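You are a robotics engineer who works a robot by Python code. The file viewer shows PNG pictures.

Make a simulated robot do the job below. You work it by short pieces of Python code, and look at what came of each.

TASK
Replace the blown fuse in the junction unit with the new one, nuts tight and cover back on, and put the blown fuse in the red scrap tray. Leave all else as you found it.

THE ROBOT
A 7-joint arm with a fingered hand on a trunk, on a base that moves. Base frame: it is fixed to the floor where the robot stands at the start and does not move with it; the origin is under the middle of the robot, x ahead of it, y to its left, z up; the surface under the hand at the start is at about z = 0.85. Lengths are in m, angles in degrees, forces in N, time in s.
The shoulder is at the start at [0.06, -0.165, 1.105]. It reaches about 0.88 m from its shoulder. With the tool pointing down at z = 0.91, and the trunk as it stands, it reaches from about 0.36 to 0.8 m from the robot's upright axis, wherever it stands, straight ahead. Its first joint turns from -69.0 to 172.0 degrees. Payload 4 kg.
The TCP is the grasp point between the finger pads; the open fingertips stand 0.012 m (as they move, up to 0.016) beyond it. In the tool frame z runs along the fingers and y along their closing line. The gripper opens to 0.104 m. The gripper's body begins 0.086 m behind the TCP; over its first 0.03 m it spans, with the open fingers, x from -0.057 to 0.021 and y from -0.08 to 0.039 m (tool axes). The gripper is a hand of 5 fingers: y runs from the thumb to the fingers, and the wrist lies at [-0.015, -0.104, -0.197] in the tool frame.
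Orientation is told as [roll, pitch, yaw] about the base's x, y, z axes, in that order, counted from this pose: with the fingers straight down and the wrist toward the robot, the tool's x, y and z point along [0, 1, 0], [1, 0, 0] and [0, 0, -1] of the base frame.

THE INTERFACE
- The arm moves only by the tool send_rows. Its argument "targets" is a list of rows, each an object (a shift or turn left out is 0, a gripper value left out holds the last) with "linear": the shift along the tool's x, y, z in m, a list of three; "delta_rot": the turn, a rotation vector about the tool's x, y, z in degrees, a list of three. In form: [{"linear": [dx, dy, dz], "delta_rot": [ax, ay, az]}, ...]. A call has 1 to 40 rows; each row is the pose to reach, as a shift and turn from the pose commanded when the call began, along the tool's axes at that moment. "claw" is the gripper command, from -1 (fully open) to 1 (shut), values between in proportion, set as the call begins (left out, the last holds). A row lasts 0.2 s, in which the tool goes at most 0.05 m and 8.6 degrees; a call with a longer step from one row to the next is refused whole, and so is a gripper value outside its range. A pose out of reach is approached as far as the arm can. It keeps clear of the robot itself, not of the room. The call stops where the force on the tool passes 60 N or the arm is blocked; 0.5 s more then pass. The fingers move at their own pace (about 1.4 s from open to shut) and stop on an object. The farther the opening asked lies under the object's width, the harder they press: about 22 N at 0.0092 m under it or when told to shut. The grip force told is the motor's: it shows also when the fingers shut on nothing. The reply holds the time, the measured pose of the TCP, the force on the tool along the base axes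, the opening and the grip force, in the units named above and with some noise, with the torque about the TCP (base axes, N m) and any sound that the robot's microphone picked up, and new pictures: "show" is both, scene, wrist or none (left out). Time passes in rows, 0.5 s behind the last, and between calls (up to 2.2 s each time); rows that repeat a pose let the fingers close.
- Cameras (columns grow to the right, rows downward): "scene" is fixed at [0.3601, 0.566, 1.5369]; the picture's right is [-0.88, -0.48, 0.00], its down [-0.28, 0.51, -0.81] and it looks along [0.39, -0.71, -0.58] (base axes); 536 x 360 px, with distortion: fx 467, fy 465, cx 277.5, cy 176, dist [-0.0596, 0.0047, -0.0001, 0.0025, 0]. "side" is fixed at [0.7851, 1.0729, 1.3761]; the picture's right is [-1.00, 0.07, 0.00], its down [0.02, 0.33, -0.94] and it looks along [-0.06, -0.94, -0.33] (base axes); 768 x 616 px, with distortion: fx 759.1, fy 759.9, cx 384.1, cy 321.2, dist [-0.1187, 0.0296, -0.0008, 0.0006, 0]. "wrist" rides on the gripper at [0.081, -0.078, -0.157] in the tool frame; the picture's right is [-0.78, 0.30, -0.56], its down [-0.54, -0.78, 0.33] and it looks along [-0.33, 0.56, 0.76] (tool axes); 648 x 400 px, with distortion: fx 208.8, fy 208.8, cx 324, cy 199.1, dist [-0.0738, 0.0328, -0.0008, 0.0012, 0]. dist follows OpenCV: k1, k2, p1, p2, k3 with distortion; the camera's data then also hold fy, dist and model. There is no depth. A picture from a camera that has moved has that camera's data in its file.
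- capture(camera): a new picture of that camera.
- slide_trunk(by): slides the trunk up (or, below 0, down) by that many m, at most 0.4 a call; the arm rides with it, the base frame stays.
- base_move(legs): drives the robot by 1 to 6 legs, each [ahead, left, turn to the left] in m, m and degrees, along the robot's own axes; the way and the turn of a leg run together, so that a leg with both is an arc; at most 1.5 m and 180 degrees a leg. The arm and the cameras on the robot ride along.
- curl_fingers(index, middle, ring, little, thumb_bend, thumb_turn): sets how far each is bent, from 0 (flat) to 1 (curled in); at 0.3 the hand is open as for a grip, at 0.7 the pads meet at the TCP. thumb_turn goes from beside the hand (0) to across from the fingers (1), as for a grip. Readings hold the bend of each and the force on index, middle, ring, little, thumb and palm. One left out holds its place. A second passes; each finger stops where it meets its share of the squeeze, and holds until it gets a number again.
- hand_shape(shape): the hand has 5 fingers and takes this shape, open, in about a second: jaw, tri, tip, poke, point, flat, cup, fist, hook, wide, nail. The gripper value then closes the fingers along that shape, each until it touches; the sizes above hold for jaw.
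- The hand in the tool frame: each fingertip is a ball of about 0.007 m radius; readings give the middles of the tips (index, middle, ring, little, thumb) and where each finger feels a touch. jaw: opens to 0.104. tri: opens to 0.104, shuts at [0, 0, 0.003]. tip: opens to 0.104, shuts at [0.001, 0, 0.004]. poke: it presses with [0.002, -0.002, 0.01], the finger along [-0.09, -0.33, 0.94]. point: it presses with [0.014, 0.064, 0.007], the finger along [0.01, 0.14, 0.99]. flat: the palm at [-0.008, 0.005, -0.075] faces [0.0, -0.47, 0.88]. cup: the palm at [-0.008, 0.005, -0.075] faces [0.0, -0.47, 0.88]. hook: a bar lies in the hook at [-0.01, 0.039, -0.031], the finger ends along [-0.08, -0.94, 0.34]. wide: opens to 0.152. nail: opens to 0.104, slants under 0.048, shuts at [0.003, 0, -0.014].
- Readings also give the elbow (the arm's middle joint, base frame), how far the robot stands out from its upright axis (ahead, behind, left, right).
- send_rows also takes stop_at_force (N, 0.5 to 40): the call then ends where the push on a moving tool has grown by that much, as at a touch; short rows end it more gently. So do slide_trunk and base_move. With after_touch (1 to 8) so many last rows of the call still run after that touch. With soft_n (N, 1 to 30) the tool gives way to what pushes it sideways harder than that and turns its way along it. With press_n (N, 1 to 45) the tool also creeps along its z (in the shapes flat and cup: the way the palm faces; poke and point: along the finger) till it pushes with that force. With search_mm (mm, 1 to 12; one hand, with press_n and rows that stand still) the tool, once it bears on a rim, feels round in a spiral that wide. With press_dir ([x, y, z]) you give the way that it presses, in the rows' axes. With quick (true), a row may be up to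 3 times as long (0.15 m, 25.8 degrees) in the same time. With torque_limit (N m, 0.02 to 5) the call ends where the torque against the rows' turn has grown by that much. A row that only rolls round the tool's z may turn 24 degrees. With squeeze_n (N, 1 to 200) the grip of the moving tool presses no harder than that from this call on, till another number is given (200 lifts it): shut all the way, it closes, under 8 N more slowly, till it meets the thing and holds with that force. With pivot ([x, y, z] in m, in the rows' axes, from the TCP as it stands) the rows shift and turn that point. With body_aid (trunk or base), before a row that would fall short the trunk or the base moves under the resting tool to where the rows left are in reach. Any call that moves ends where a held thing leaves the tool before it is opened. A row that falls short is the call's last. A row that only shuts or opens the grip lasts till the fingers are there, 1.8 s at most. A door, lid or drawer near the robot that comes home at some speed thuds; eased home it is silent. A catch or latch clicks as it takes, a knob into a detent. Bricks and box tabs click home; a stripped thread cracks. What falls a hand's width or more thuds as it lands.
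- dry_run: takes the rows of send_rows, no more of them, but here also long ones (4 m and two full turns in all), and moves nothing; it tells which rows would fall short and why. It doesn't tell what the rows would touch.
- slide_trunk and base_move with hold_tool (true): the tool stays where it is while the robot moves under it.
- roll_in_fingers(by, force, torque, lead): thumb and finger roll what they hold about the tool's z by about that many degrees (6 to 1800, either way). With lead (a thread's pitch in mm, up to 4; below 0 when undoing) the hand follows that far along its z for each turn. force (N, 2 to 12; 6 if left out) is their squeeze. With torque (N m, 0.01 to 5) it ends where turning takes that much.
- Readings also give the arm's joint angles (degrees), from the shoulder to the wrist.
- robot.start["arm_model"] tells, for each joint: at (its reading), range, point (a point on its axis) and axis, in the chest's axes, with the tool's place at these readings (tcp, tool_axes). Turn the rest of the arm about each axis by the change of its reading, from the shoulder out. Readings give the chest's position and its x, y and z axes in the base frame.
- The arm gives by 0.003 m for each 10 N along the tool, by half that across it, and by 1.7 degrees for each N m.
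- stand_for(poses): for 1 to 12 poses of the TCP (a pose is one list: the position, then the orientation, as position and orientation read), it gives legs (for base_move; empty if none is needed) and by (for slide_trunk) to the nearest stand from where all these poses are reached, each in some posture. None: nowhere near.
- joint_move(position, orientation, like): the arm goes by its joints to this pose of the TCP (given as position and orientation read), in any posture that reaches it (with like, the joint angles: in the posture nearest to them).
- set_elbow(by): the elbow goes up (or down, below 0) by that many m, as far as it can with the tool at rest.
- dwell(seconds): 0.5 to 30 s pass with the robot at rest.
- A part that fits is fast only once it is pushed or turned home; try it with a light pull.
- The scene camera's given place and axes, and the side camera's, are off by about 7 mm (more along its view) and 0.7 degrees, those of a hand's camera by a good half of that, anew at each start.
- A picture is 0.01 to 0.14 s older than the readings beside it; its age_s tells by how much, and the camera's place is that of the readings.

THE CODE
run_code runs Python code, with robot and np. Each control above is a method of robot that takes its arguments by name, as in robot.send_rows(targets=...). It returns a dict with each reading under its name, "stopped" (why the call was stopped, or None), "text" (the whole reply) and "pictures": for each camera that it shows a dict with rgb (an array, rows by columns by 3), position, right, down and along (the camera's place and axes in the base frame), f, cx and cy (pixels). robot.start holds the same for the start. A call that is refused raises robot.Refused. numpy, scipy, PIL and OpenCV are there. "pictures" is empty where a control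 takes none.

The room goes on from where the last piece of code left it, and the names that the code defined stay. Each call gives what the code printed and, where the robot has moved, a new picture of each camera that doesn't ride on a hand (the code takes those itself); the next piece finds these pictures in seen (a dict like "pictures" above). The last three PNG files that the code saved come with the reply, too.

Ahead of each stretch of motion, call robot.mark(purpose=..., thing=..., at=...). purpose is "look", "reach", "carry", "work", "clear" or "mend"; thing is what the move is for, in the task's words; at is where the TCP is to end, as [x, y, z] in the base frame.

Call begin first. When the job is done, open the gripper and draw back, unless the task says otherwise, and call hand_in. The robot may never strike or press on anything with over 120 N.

Request:
begin()

```text
The code runs in /workdir/runs/start0.
clock: 0.0
position: [0.4886, -0.1839, 1.0302]
orientation: [0.1, 0.1, 0.0]
wrist_force: [1.0, -0.7, -0.4]
torque: [0.02, 0.01, 0.03]
gripper_width: 0.1038
finger_force: 0.1
shape: jaw
bend: [0.3, 0.3, 0.3, 0.3, 0.3, 0.97]
finger forces: [0.0, 0.1, 0.0, 0.1, 0.0, 0.0]
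fingertips: [[0.0061, 0.0577, 0.003], [-0.0114, 0.0588, 0.0043], [-0.0287, 0.0589, 0.0002], [-0.0433, 0.0571, -0.0197], [0.0004, -0.059, 0.0022]]
joint angles: [80.5, 59.0, -53.5, 123.8, 68.5, -97.6, 55.9]
elbow: [0.2487, -0.4451, 1.0841]
trunk travel left (down, up): [-0.6, 0.31]
robot x, y, heading: [-0.0008, -0.0019, -0.1]
stands out: [0.565, 0.24, 0.24, 0.528]
chest position: [0.0022, -0.003, 1.1039]
chest axes: [[1.0, 0.0, -0.0022], [0.0, 1.0, 0.003], [0.0022, -0.003, 1.0]]
at 0 s; pictures: scene, side
```

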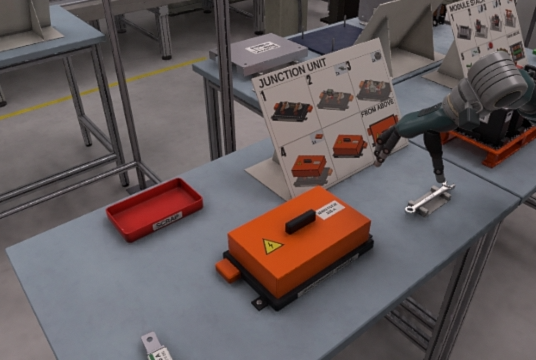

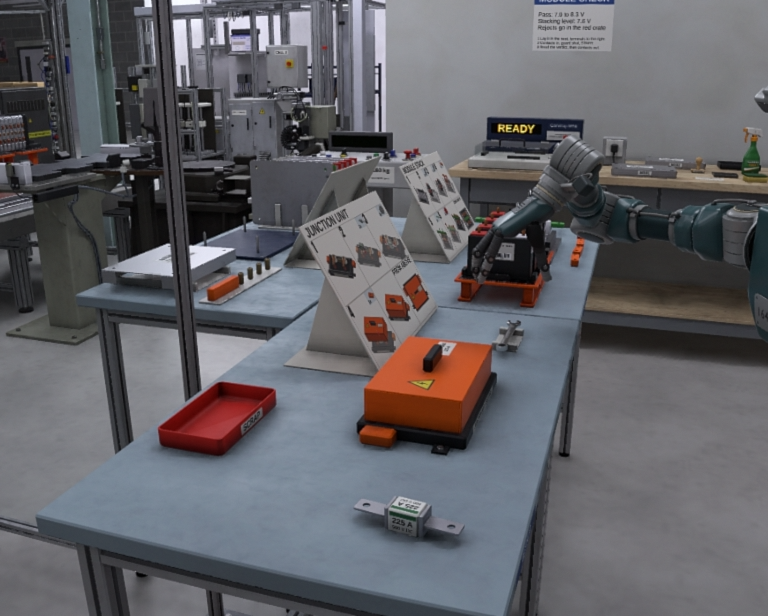

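```python
import numpy as np, cv2, os
from PIL import Image
print(os.getcwd())
print(robot.start.keys())
print(robot.start['arm_model'])
def save(p,name,crop=None,s=1):
    im=Image.fromarray(p['rgb'] if isinstance(p,dict) else p)
    if crop: im=im.crop(crop)
    if s!=1: im=im.resize((int(im.width*s),int(im.height*s)),Image.LANCZOS)
    im.save(name)
w=robot.capture(camera='wrist')
print(w.keys()); print({k:v for k,v in w['pictures']['wrist'].items() if k!='rgb'})
W0=w['pictures']['wrist']
SC0=robot.capture(camera='scene')['pictures']['scene']
SD0=robot.capture(camera='side')['pictures']['side']
print({k:v for k,v in SC0.items() if k!='rgb'})
print({k:v for k,v in SD0.items() if k!='rgb'})
save(W0,'w.png',s=2)
save(SC0,'a.png',crop=(200,30,480,330),s=4)
save(SD0,'b.png',crop=(270,170,570,560),s=3.5)
```

```text
/workdir/runs/start0
dict_keys(['stopped', 'text', 'clock', 'position', 'orientation', 'wrist_force', 'torque', 'gripper_width', 'finger_force', 'shape', 'bend', 'finger forces', 'fingertips', 'joint angles', 'elbow', 'trunk travel left (down, up)', 'robot x, y, heading', 'stands out', 'chest position', 'chest axes', 'pictures', 'arm_model'])
{'at': [80.46, 59.03, -53.52, 123.79, 68.5, -97.64, 55.86], 'range': [[-66.0, 170.0], [-23.0, 147.0], [-147.0, 147.0], [2.0, 144.0], [-164.0, 164.0], [-115.0, 115.0], [-172.0, 172.0]], 'point': [[0.0576, -0.0917, 0.0003], [0.0576, -0.1617, 0.0005], [0.1094, -0.2492, -0.0078], [0.2458, -0.445, -0.0178], [0.3001, -0.3704, 0.031], [0.3793, -0.1916, 0.1263], [0.4125, -0.1918, 0.0825]], 'axis': [[0.0, -1.0, 0.003], [-0.1637, -0.003, -0.9865], [0.5076, -0.8577, -0.0816], [-0.3713, -0.3033, 0.8776], [0.3638, 0.8221, 0.438], [0.6588, -0.5595, 0.503], [0.6044, -0.0046, -0.7967]], 'slides': [False, False, False, False, False, False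, False], 'tcp': [0.4844, -0.1776, -0.0707], 'tool_axes': [[0.0012, 1.0, -0.0049], [1.0, -0.0011, 0.0032], [0.0032, -0.0049, -1.0]]}
dict_keys(['stopped', 'text', 'taken', 'pictures'])
{'position': array([ 0.4105, -0.1034,  1.1894]), 'right': array([ 0.2954, -0.7773,  0.5555]), 'down': array([-0.7782, -0.5331, -0.3321]), 'along': array([ 0.5542, -0.3342, -0.7623]), 'f': 208.8, 'cx': 324.0, 'cy': 199.1, 'fy': 208.8, 'dist': array([-0.0738,  0.0328, -0.0008,  0.0012,  0.    ]), 'model': 'radial', 'age_s': 0.048}
{'position': array([0.3601, 0.566 , 1.5369]), 'right': array([-0.876 , -0.4822,  0.    ]), 'down': array([-0.2796,  0.5079, -0.8148]), 'along': array([ 0.3929, -0.7138, -0.5798]), 'f': 467.0, 'cx': 277.5, 'cy': 176.0, 'fy': 465.0, 'dist': array([-0.0596,  0.0047, -0.0001,  0.0025,  0.    ]), 'model': 'radial', 'age_s': 0.106}
{'position': array([0.7851, 1.0729, 1.3761]), 'right': array([-0.9979,  0.0654,  0.    ]), 'down': array([ 0.0215,  0.3287, -0.9442]), 'along': array([-0.0617, -0.9422, -0.3294]), 'f': 759.1, 'cx': 384.1, 'cy': 321.2, 'fy': 759.9, 'dist': array([-0.1187,  0.0296, -0.0008,  0.0006,  0.    ]), 'model': 'radial', 'age_s': 0.063}
at 0 s; pictures: w.png, a.png, b.png
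```

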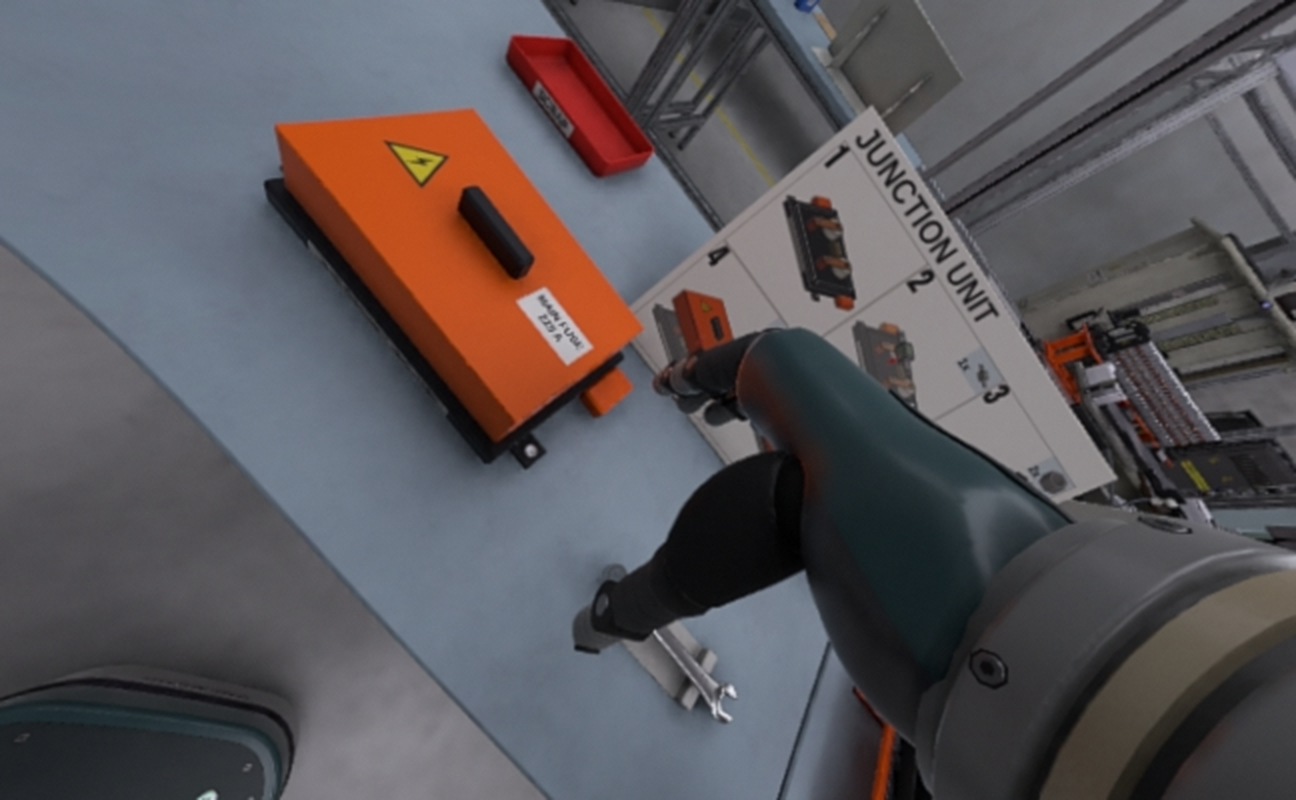

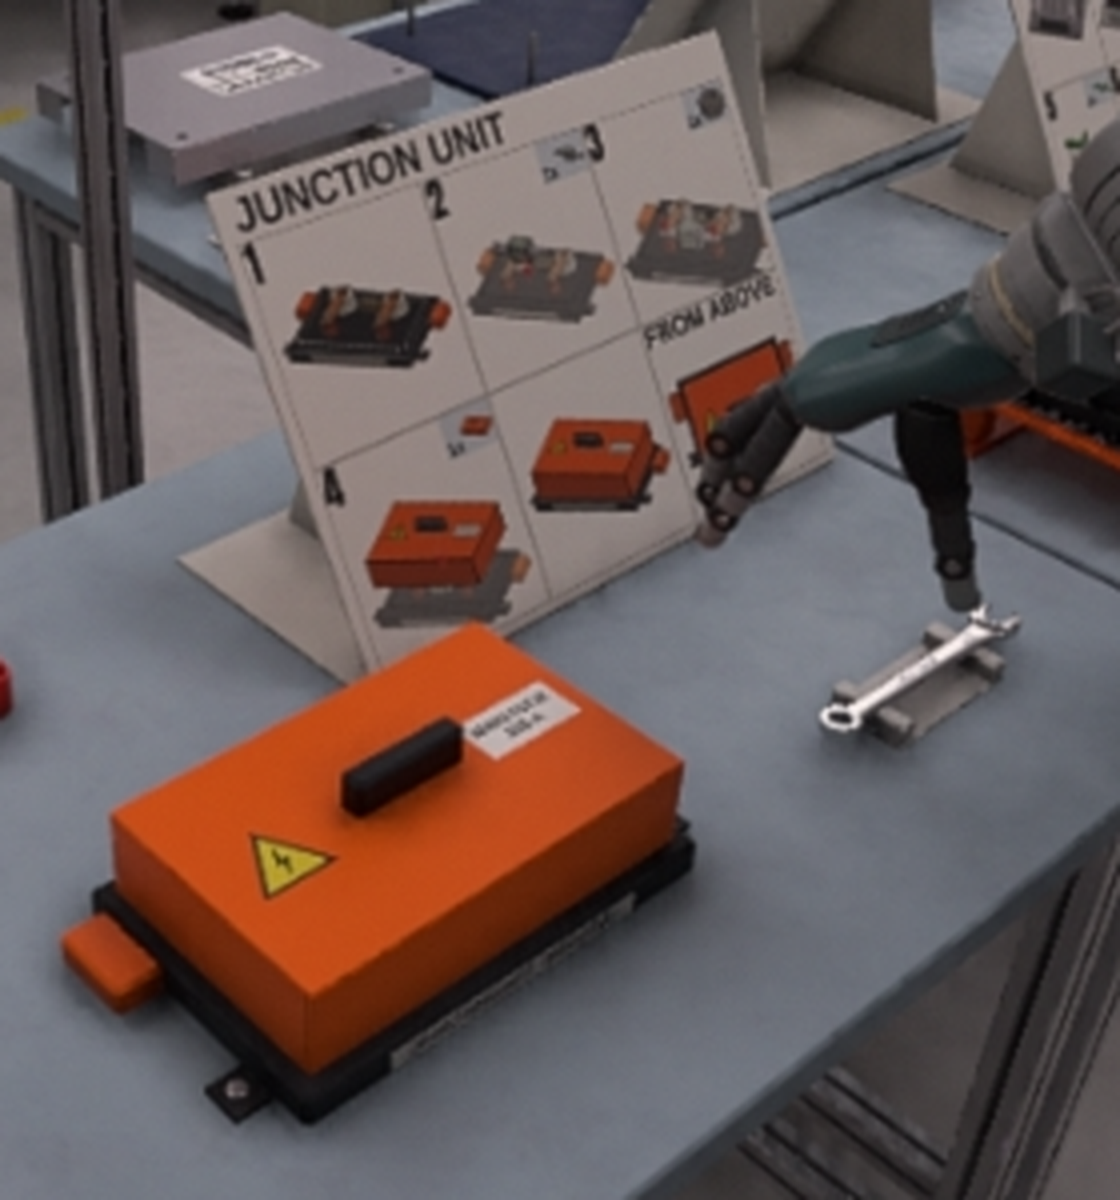

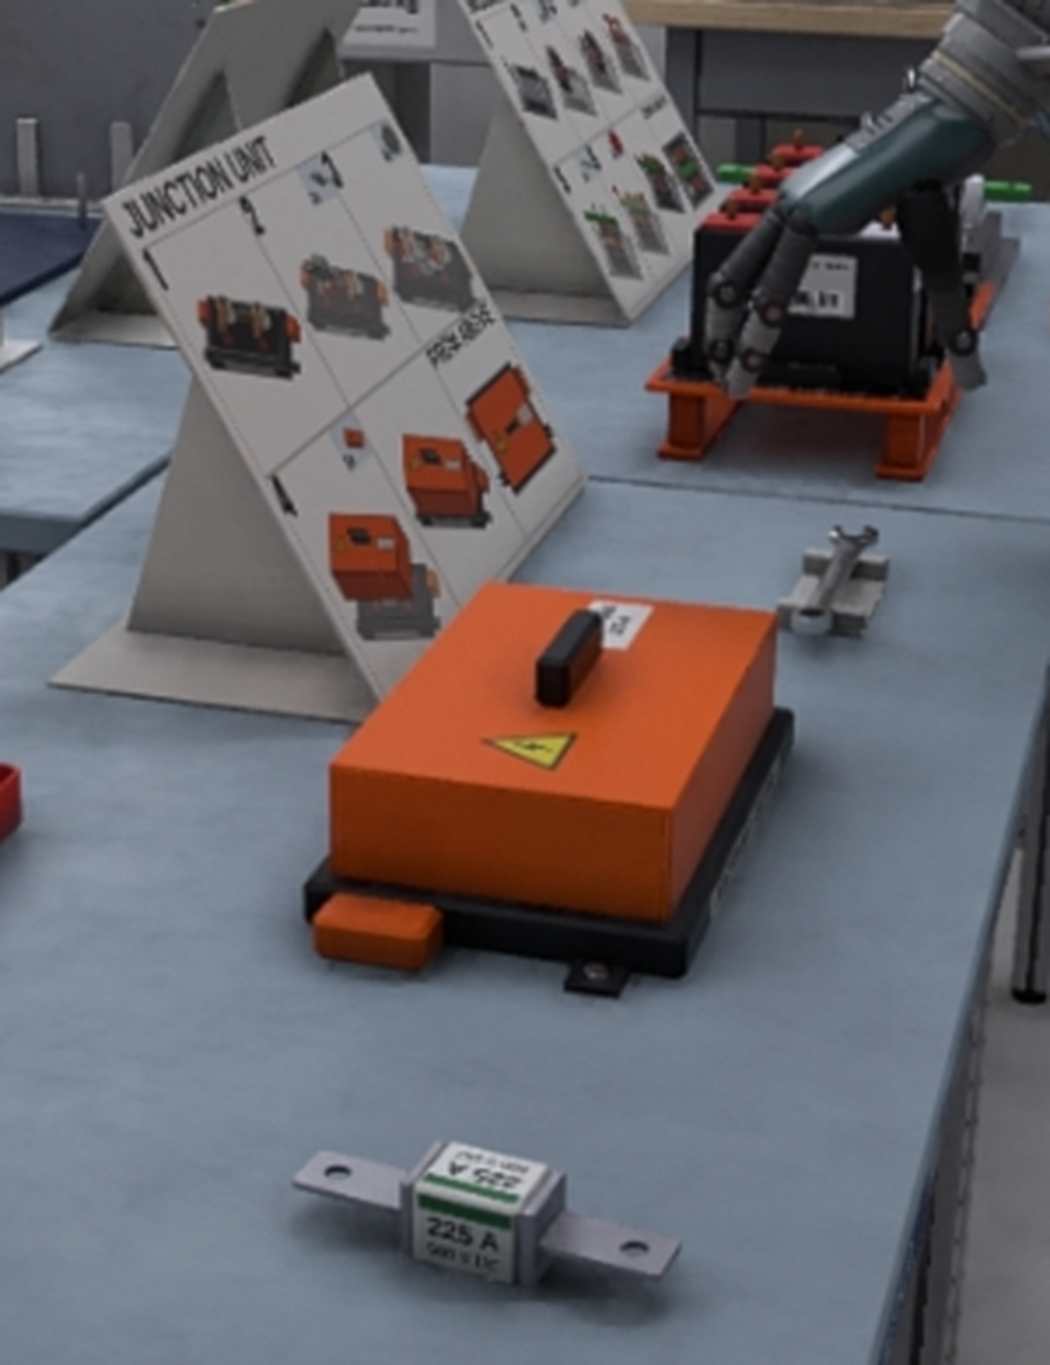

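```python
from scipy.spatial.transform import Rotation as Rot
def K_of(p): return np.array([[p['f'],0,p['cx']],[0,p.get('fy',p['f']),p['cy']],[0,0,1.]])
def Rc(p):
    M=np.array([p['right'],p['down'],p['along']],float)
    u,_,vt=np.linalg.svd(M); return u@vt
def ray(p,uv):
    n=cv2.undistortPointsIter(np.array([[uv]],float),K_of(p),np.array(p['dist'],float),None,None,(3,100,1e-10))[0,0]
    d=Rc(p).T@np.array([n[0],n[1],1]); return np.array(p['position'],float),d/np.linalg.norm(d)
def onz(p,uv,z):
    o,d=ray(p,uv); return o+d*(z-o[2])/d[2]
def proj(p,X):
    X=np.atleast_2d(np.array(X,float)); R=Rc(p)
    c=(X-p['position'])@R.T
    uv,_=cv2.projectPoints(c,np.zeros(3),np.zeros(3),K_of(p),np.array(p['dist'],float))
    return uv[:,0,:].squeeze()
def tri(*obs):
    A=np.zeros((3,3));b=np.zeros(3);rs=[]
    for p,uv in obs:
        o,d=ray(p,uv);M=np.eye(3)-np.outer(d,d);A+=M;b+=M@o;rs.append((o,M))
    X=np.linalg.solve(A,b)
    return X,[round(float(np.linalg.norm(M@(X-o)))*1000,1) for o,M in rs]
def cap(cam,n=6):
    ps=[robot.capture(camera=cam)['pictures'][cam] for i in range(n)]
    p=dict(ps[-1]); p['rgb']=np.clip(np.mean([q['rgb'].astype(float) for q in ps],0)+.5,0,255).astype(np.uint8)
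    for k in('position','right','down','along'): p[k]=np.mean([q[k] for q in ps],0)
    return p
from PIL import ImageDraw
def zoom(p,name,crop,s,grid=10,marks=None,gamma=1.0):
    a=p['rgb'] if isinstance(p,dict) else p
    if gamma!=1: a=(255*(a/255.)**gamma).astype(np.uint8)
    x0,y0,x1,y1=crop
    im=Image.fromarray(a).crop(crop).resize((int((x1-x0)*s),int((y1-y0)*s)),Image.BICUBIC)
    d=ImageDraw.Draw(im)
    if grid:
        for x in range((x0//grid+1)*grid,x1,grid):
            X=(x-x0+.5)*s; d.line([(X,0),(X,7)],fill=(255,255,0)); d.text((X+2,7),str(x),fill=(255,255,0))
        for y in range((y0//grid+1)*grid,y1,grid):
            Y=(y-y0+.5)*s; d.line([(0,Y),(7,Y)],fill=(255,255,0)); d.text((9,Y-5),str(y),fill=(255,255,0))
    if marks is not None:
        for m in np.atleast_2d(marks):
            X=(m[0]-x0+.5)*s;Y=(m[1]-y0+.5)*s
            d.line([(X-4,Y),(X+4,Y)],fill=(0,255,0));d.line([(X,Y-4),(X,Y+4)],fill=(0,255,0))
    if name: im.save(name)
    return im
SC0=cap('scene',12);SD0=cap('side',12);W0=cap('wrist',12)
zoom(SC0,'a.png',(250,40,420,200),7)
zoom(SD0,'b.png',(290,185,450,375),6)
zoom(W0,'c.png',(310,40,570,270),5)
```

```text
at 0 s; pictures: a.png, b.png, c.png
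```

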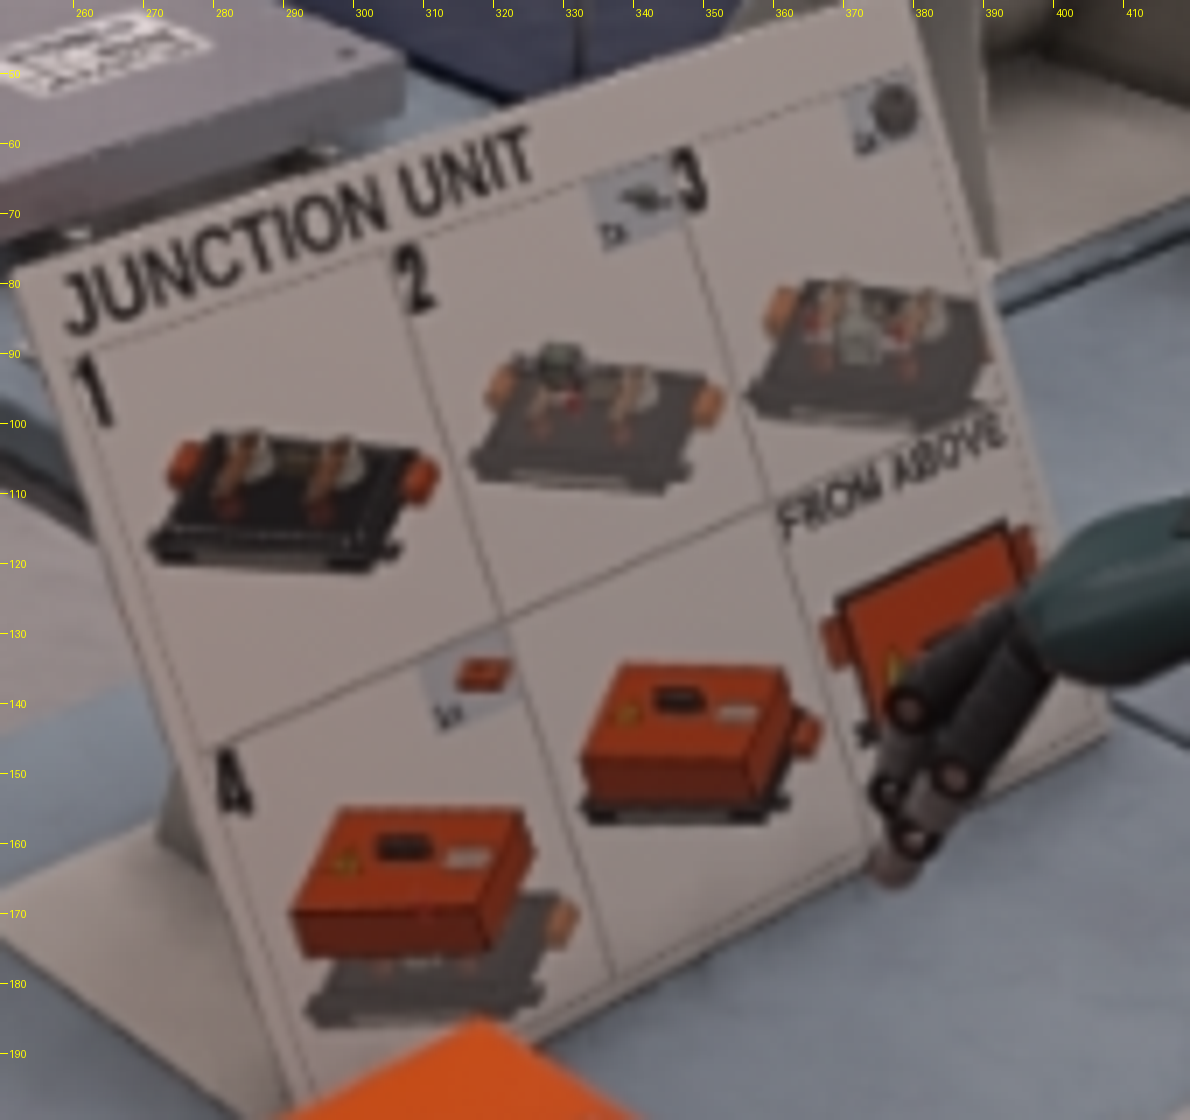

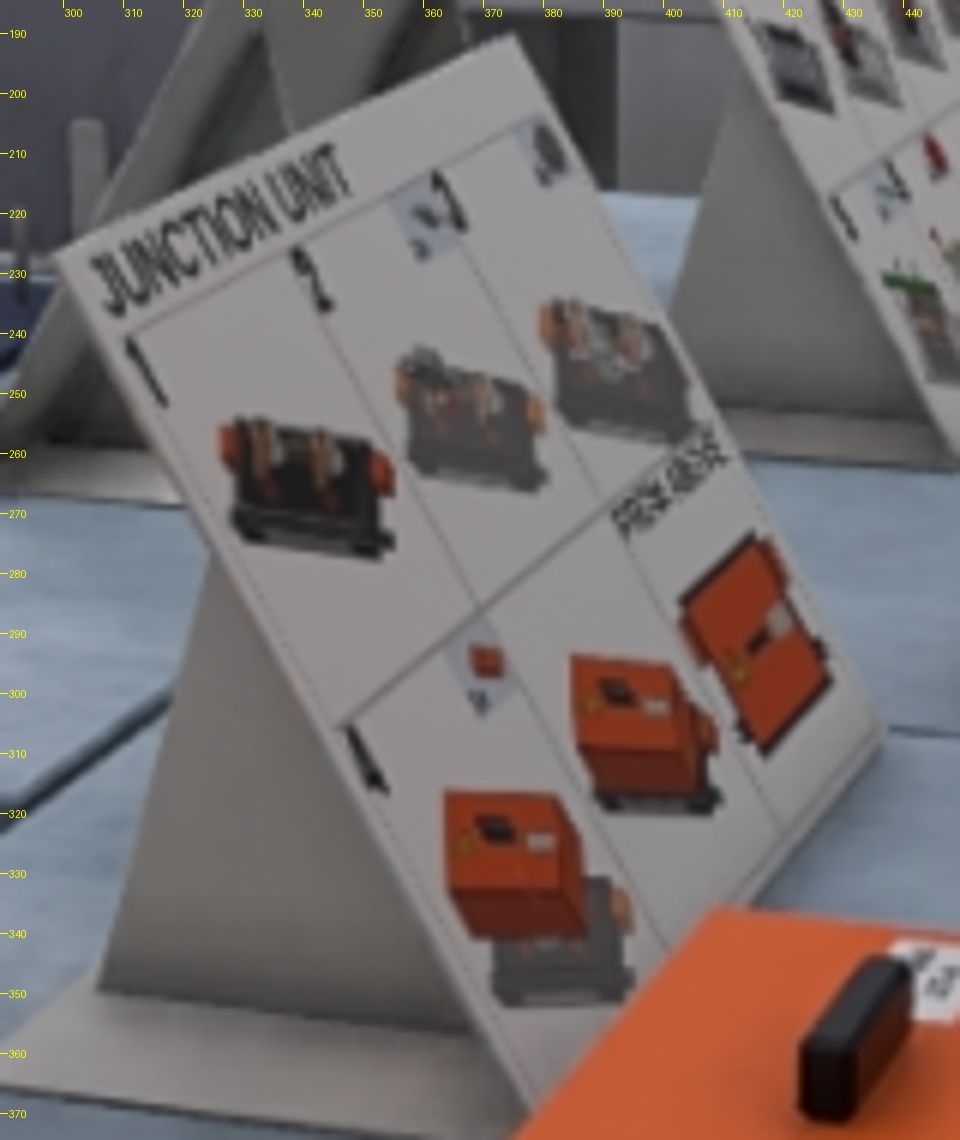

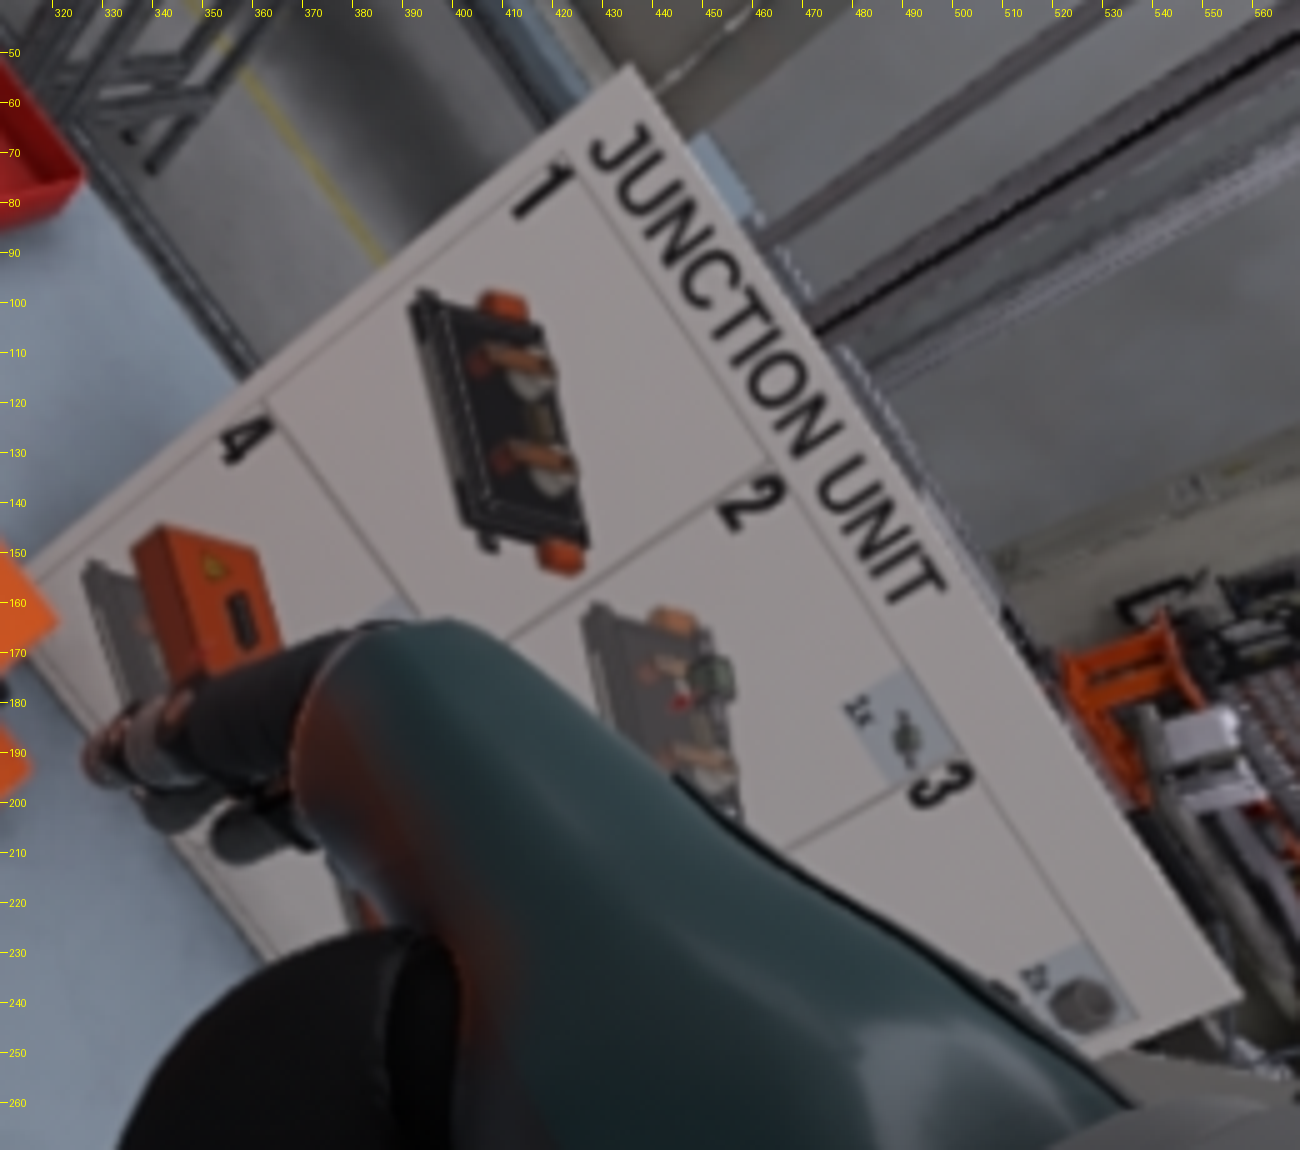

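```python
zoom(SC0,'a.png',(205,175,385,320),7,gamma=.8)
zoom(SD0,'b.png',(345,310,535,465),7,gamma=.8)
zoom(W0,'c.png',(125,45,330,245),6,gamma=.8)
```

```text
at 0 s; pictures: a.png, b.png, c.png
```

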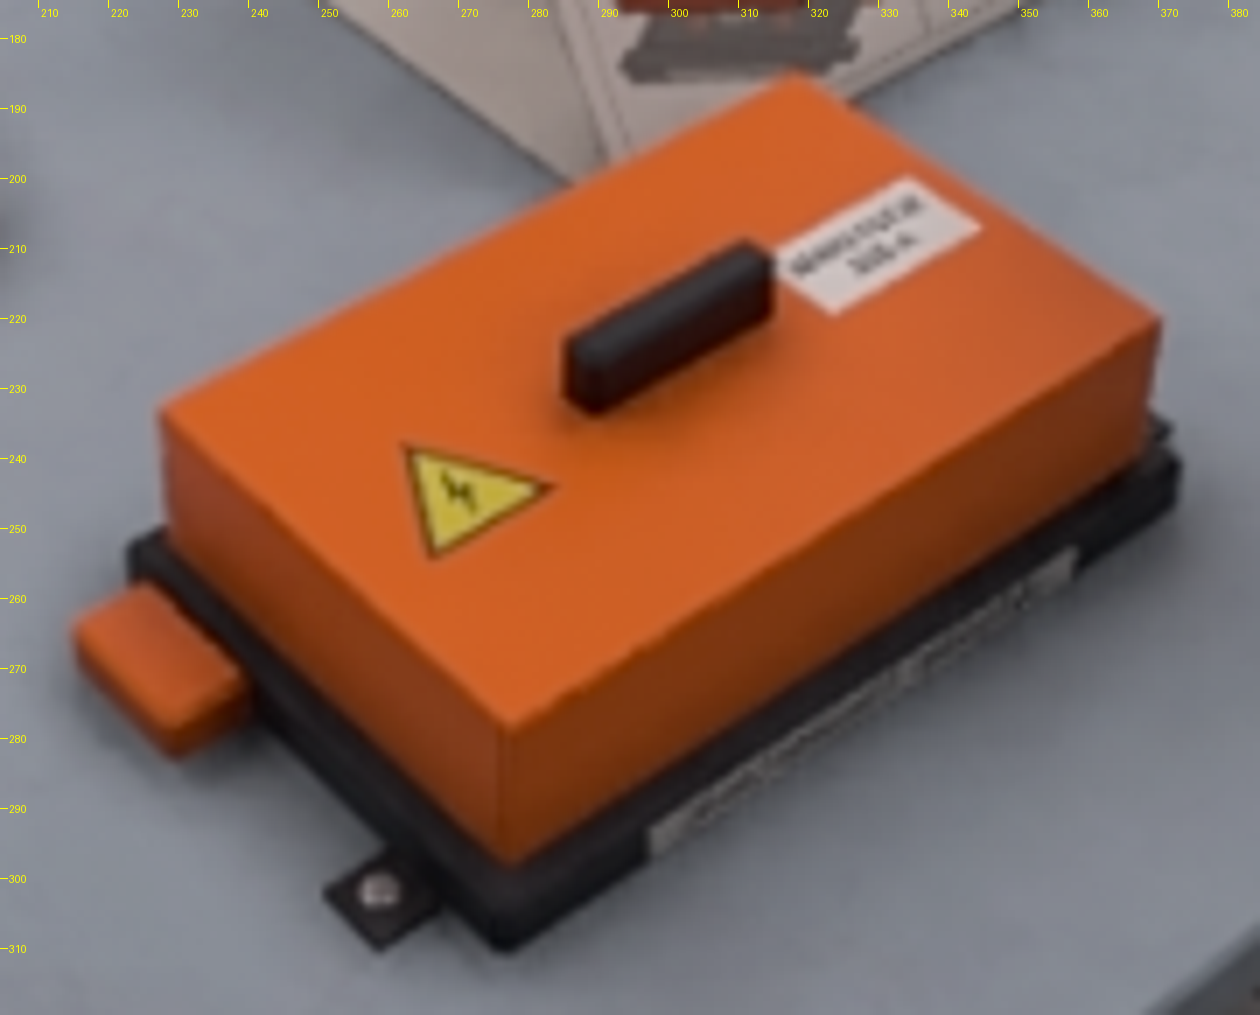

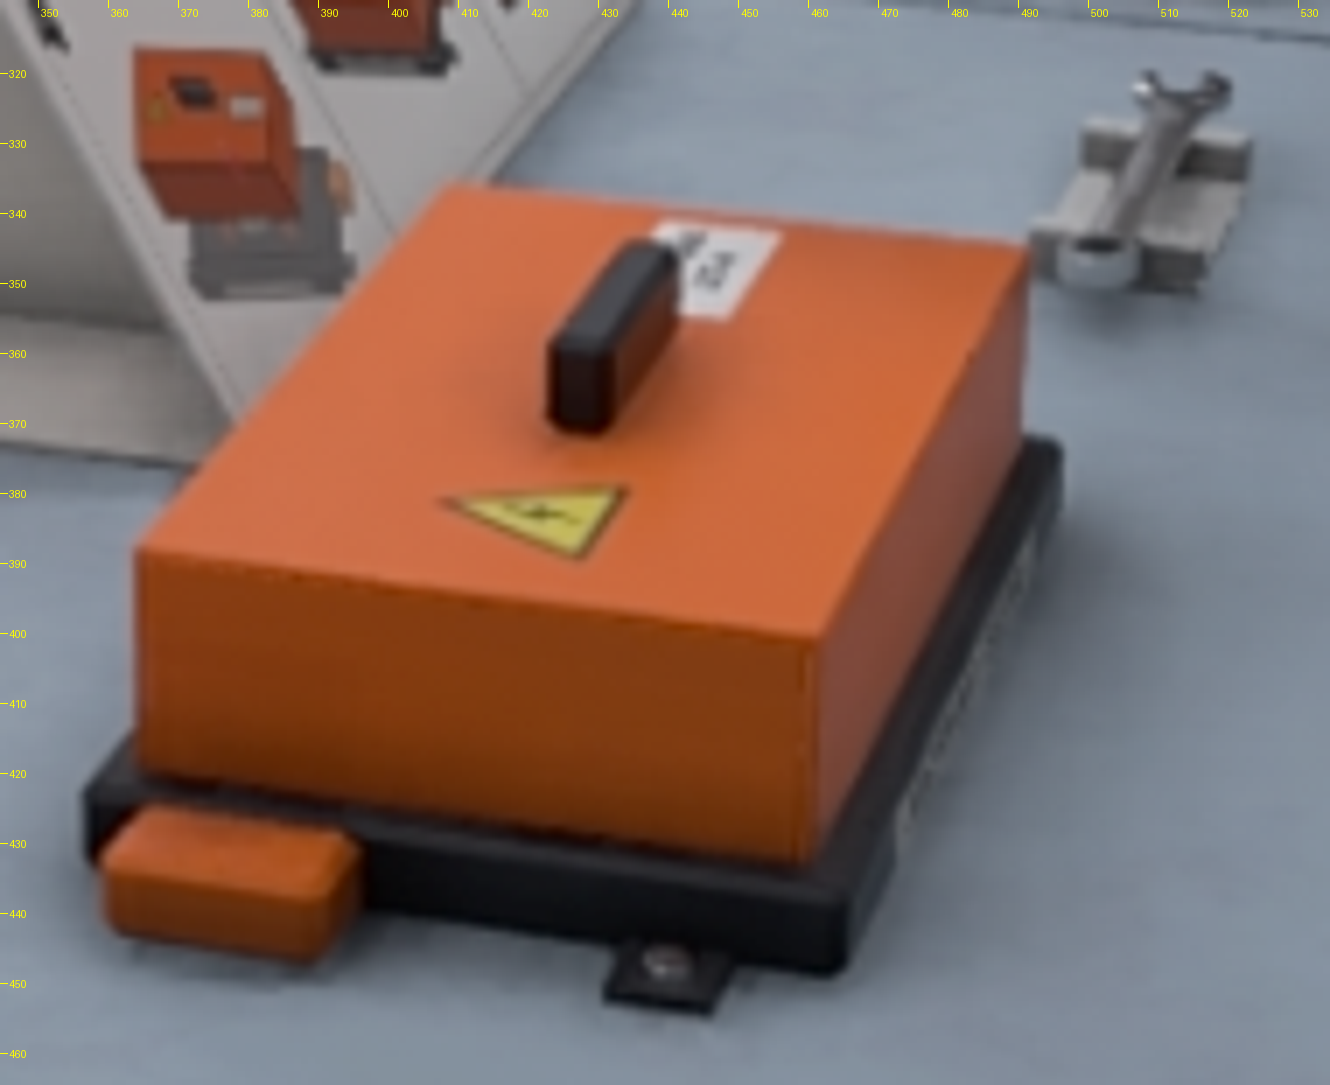

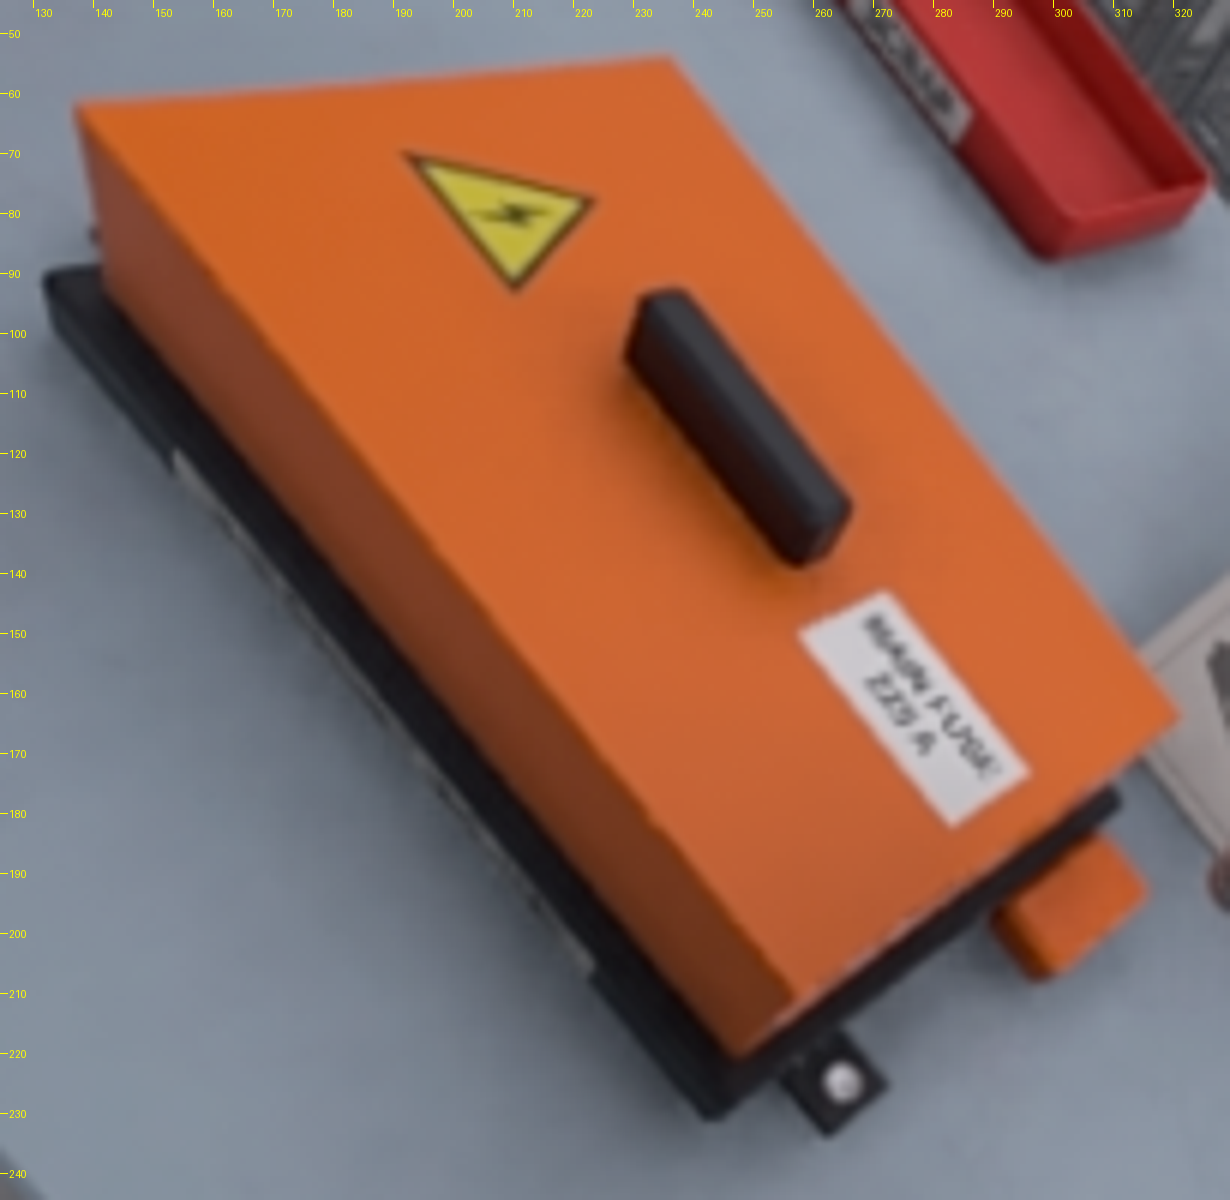

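```python
def Z(o,s): return lambda X,Y:(o[0]+X/s-.5,o[1]+Y/s-.5)
a=Z((205,175),7);b=Z((345,310),7);c=Z((125,45),6)
OBS={}
def add(n,*o): OBS.setdefault(n,[]).extend(o)
for n,(s_,d_,w_) in dict(A=((511,725),(820,640),(75,104)),B=((158,411),(135,546),(672,56)),C=((795,70),(447,183),(1183,716)),D=((1163,317),(1030,246),(797,1001)),
  t1=((402,443),(437,501),(598,199)),t2=((432,561),(582,560),(400,151)),t3=((557,487),(630,485),(515,295)),
  l1=((983,227),(783,232),(953,829)),l2=((908,176),(660,221),(1032,772)),l3=((834,316),(729,320),(797,633)),
  Db=((1143,460),(1020,442),(740,1062)),Ab=((511,866),(810,868),(105,290))).items():
    add(n,(SC0,a(*s_)),(SD0,b(*d_)),(W0,c(*w_)))
add('sTL',(SC0,Z((250,40),7)(12,270)),(SD0,Z((290,185),6)(55,258)),(W0,Z((310,40),5)(630,63)))
add('sTR',(SC0,Z((200,30),4)(718,30)),(SD0,Z((290,185),6)(515,33)),(W0,Z((310,40),5)(1243,995)))
add('scr',(SC0,a(379,890)),(SD0,b(667,962)))
for n,o in OBS.items():
    X,e=tri(*o);print(n,X.round(4),e)
r0=robot.start
def RT(o):
    R0=np.array([[0,1,0],[1,0,0],[0,0,-1.]]).T
    return Rot.from_euler('xyz',o,degrees=True).as_matrix()@R0
tips=np.array(r0['position'])+np.array(r0['fingertips'])@RT(r0['orientation']).T
print(tips)
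zoom(SC0,'a.png',(365,120,475,230),10,marks=proj(SC0,tips),gamma=.8)
zoom(SD0,'b.png',(460,225,570,360),9,marks=proj(SD0,tips),gamma=.8)
zoom(W0,'c.png',(275,160,395,375),5,marks=proj(W0,tips),gamma=.8)
```

```text
A [0.6177 0.0896 0.9197] [13.4, 13.2, 0.7]
B [0.7569 0.0342 0.9199] [12.8, 13.8, 1.2]
C [ 0.6691 -0.1921  0.9186] [14.9, 15.7, 0.8]
D [ 0.5288 -0.1367  0.9171] [14.5, 13.3, 1.3]
t1 [0.6906 0.0156 0.921 ] [13.8, 14.2, 0.4]
t2 [0.6622 0.0502 0.9209] [13.1, 13.1, 0.2]
t3 [0.6469 0.0101 0.9205] [13.3, 13.3, 0.3]
l1 [ 0.5891 -0.1483  0.9186] [14.1, 14.3, 0.2]
l2 [ 0.6182 -0.1596  0.9187] [14.1, 14.7, 0.7]
l3 [ 0.6111 -0.0898  0.9194] [13.8, 14.4, 0.6]
Db [ 0.5286 -0.1376  0.8629] [13.0, 12.4, 0.7]
Ab [0.6175 0.0899 0.8668] [13.5, 12.5, 1.3]
sTL [ 0.857  -0.2322  1.1127] [15.9, 18.5, 3.1]
sTR [ 0.7013 -0.6239  1.1135] [16.1, 20.1, 5.5]
scr [0.6498 0.1009 0.8514] [12.9, 12.9]
[[ 0.54629469 -0.17779477  1.02710995]
 [ 0.54739237 -0.19529248  1.02577749]
 [ 0.54749947 -0.21259961  1.02984711]
 [ 0.54573416 -0.22723432  1.04972471]
 [ 0.42959625 -0.18349616  1.02810368]]
at 0 s; pictures: a.png, b.png, c.png
```

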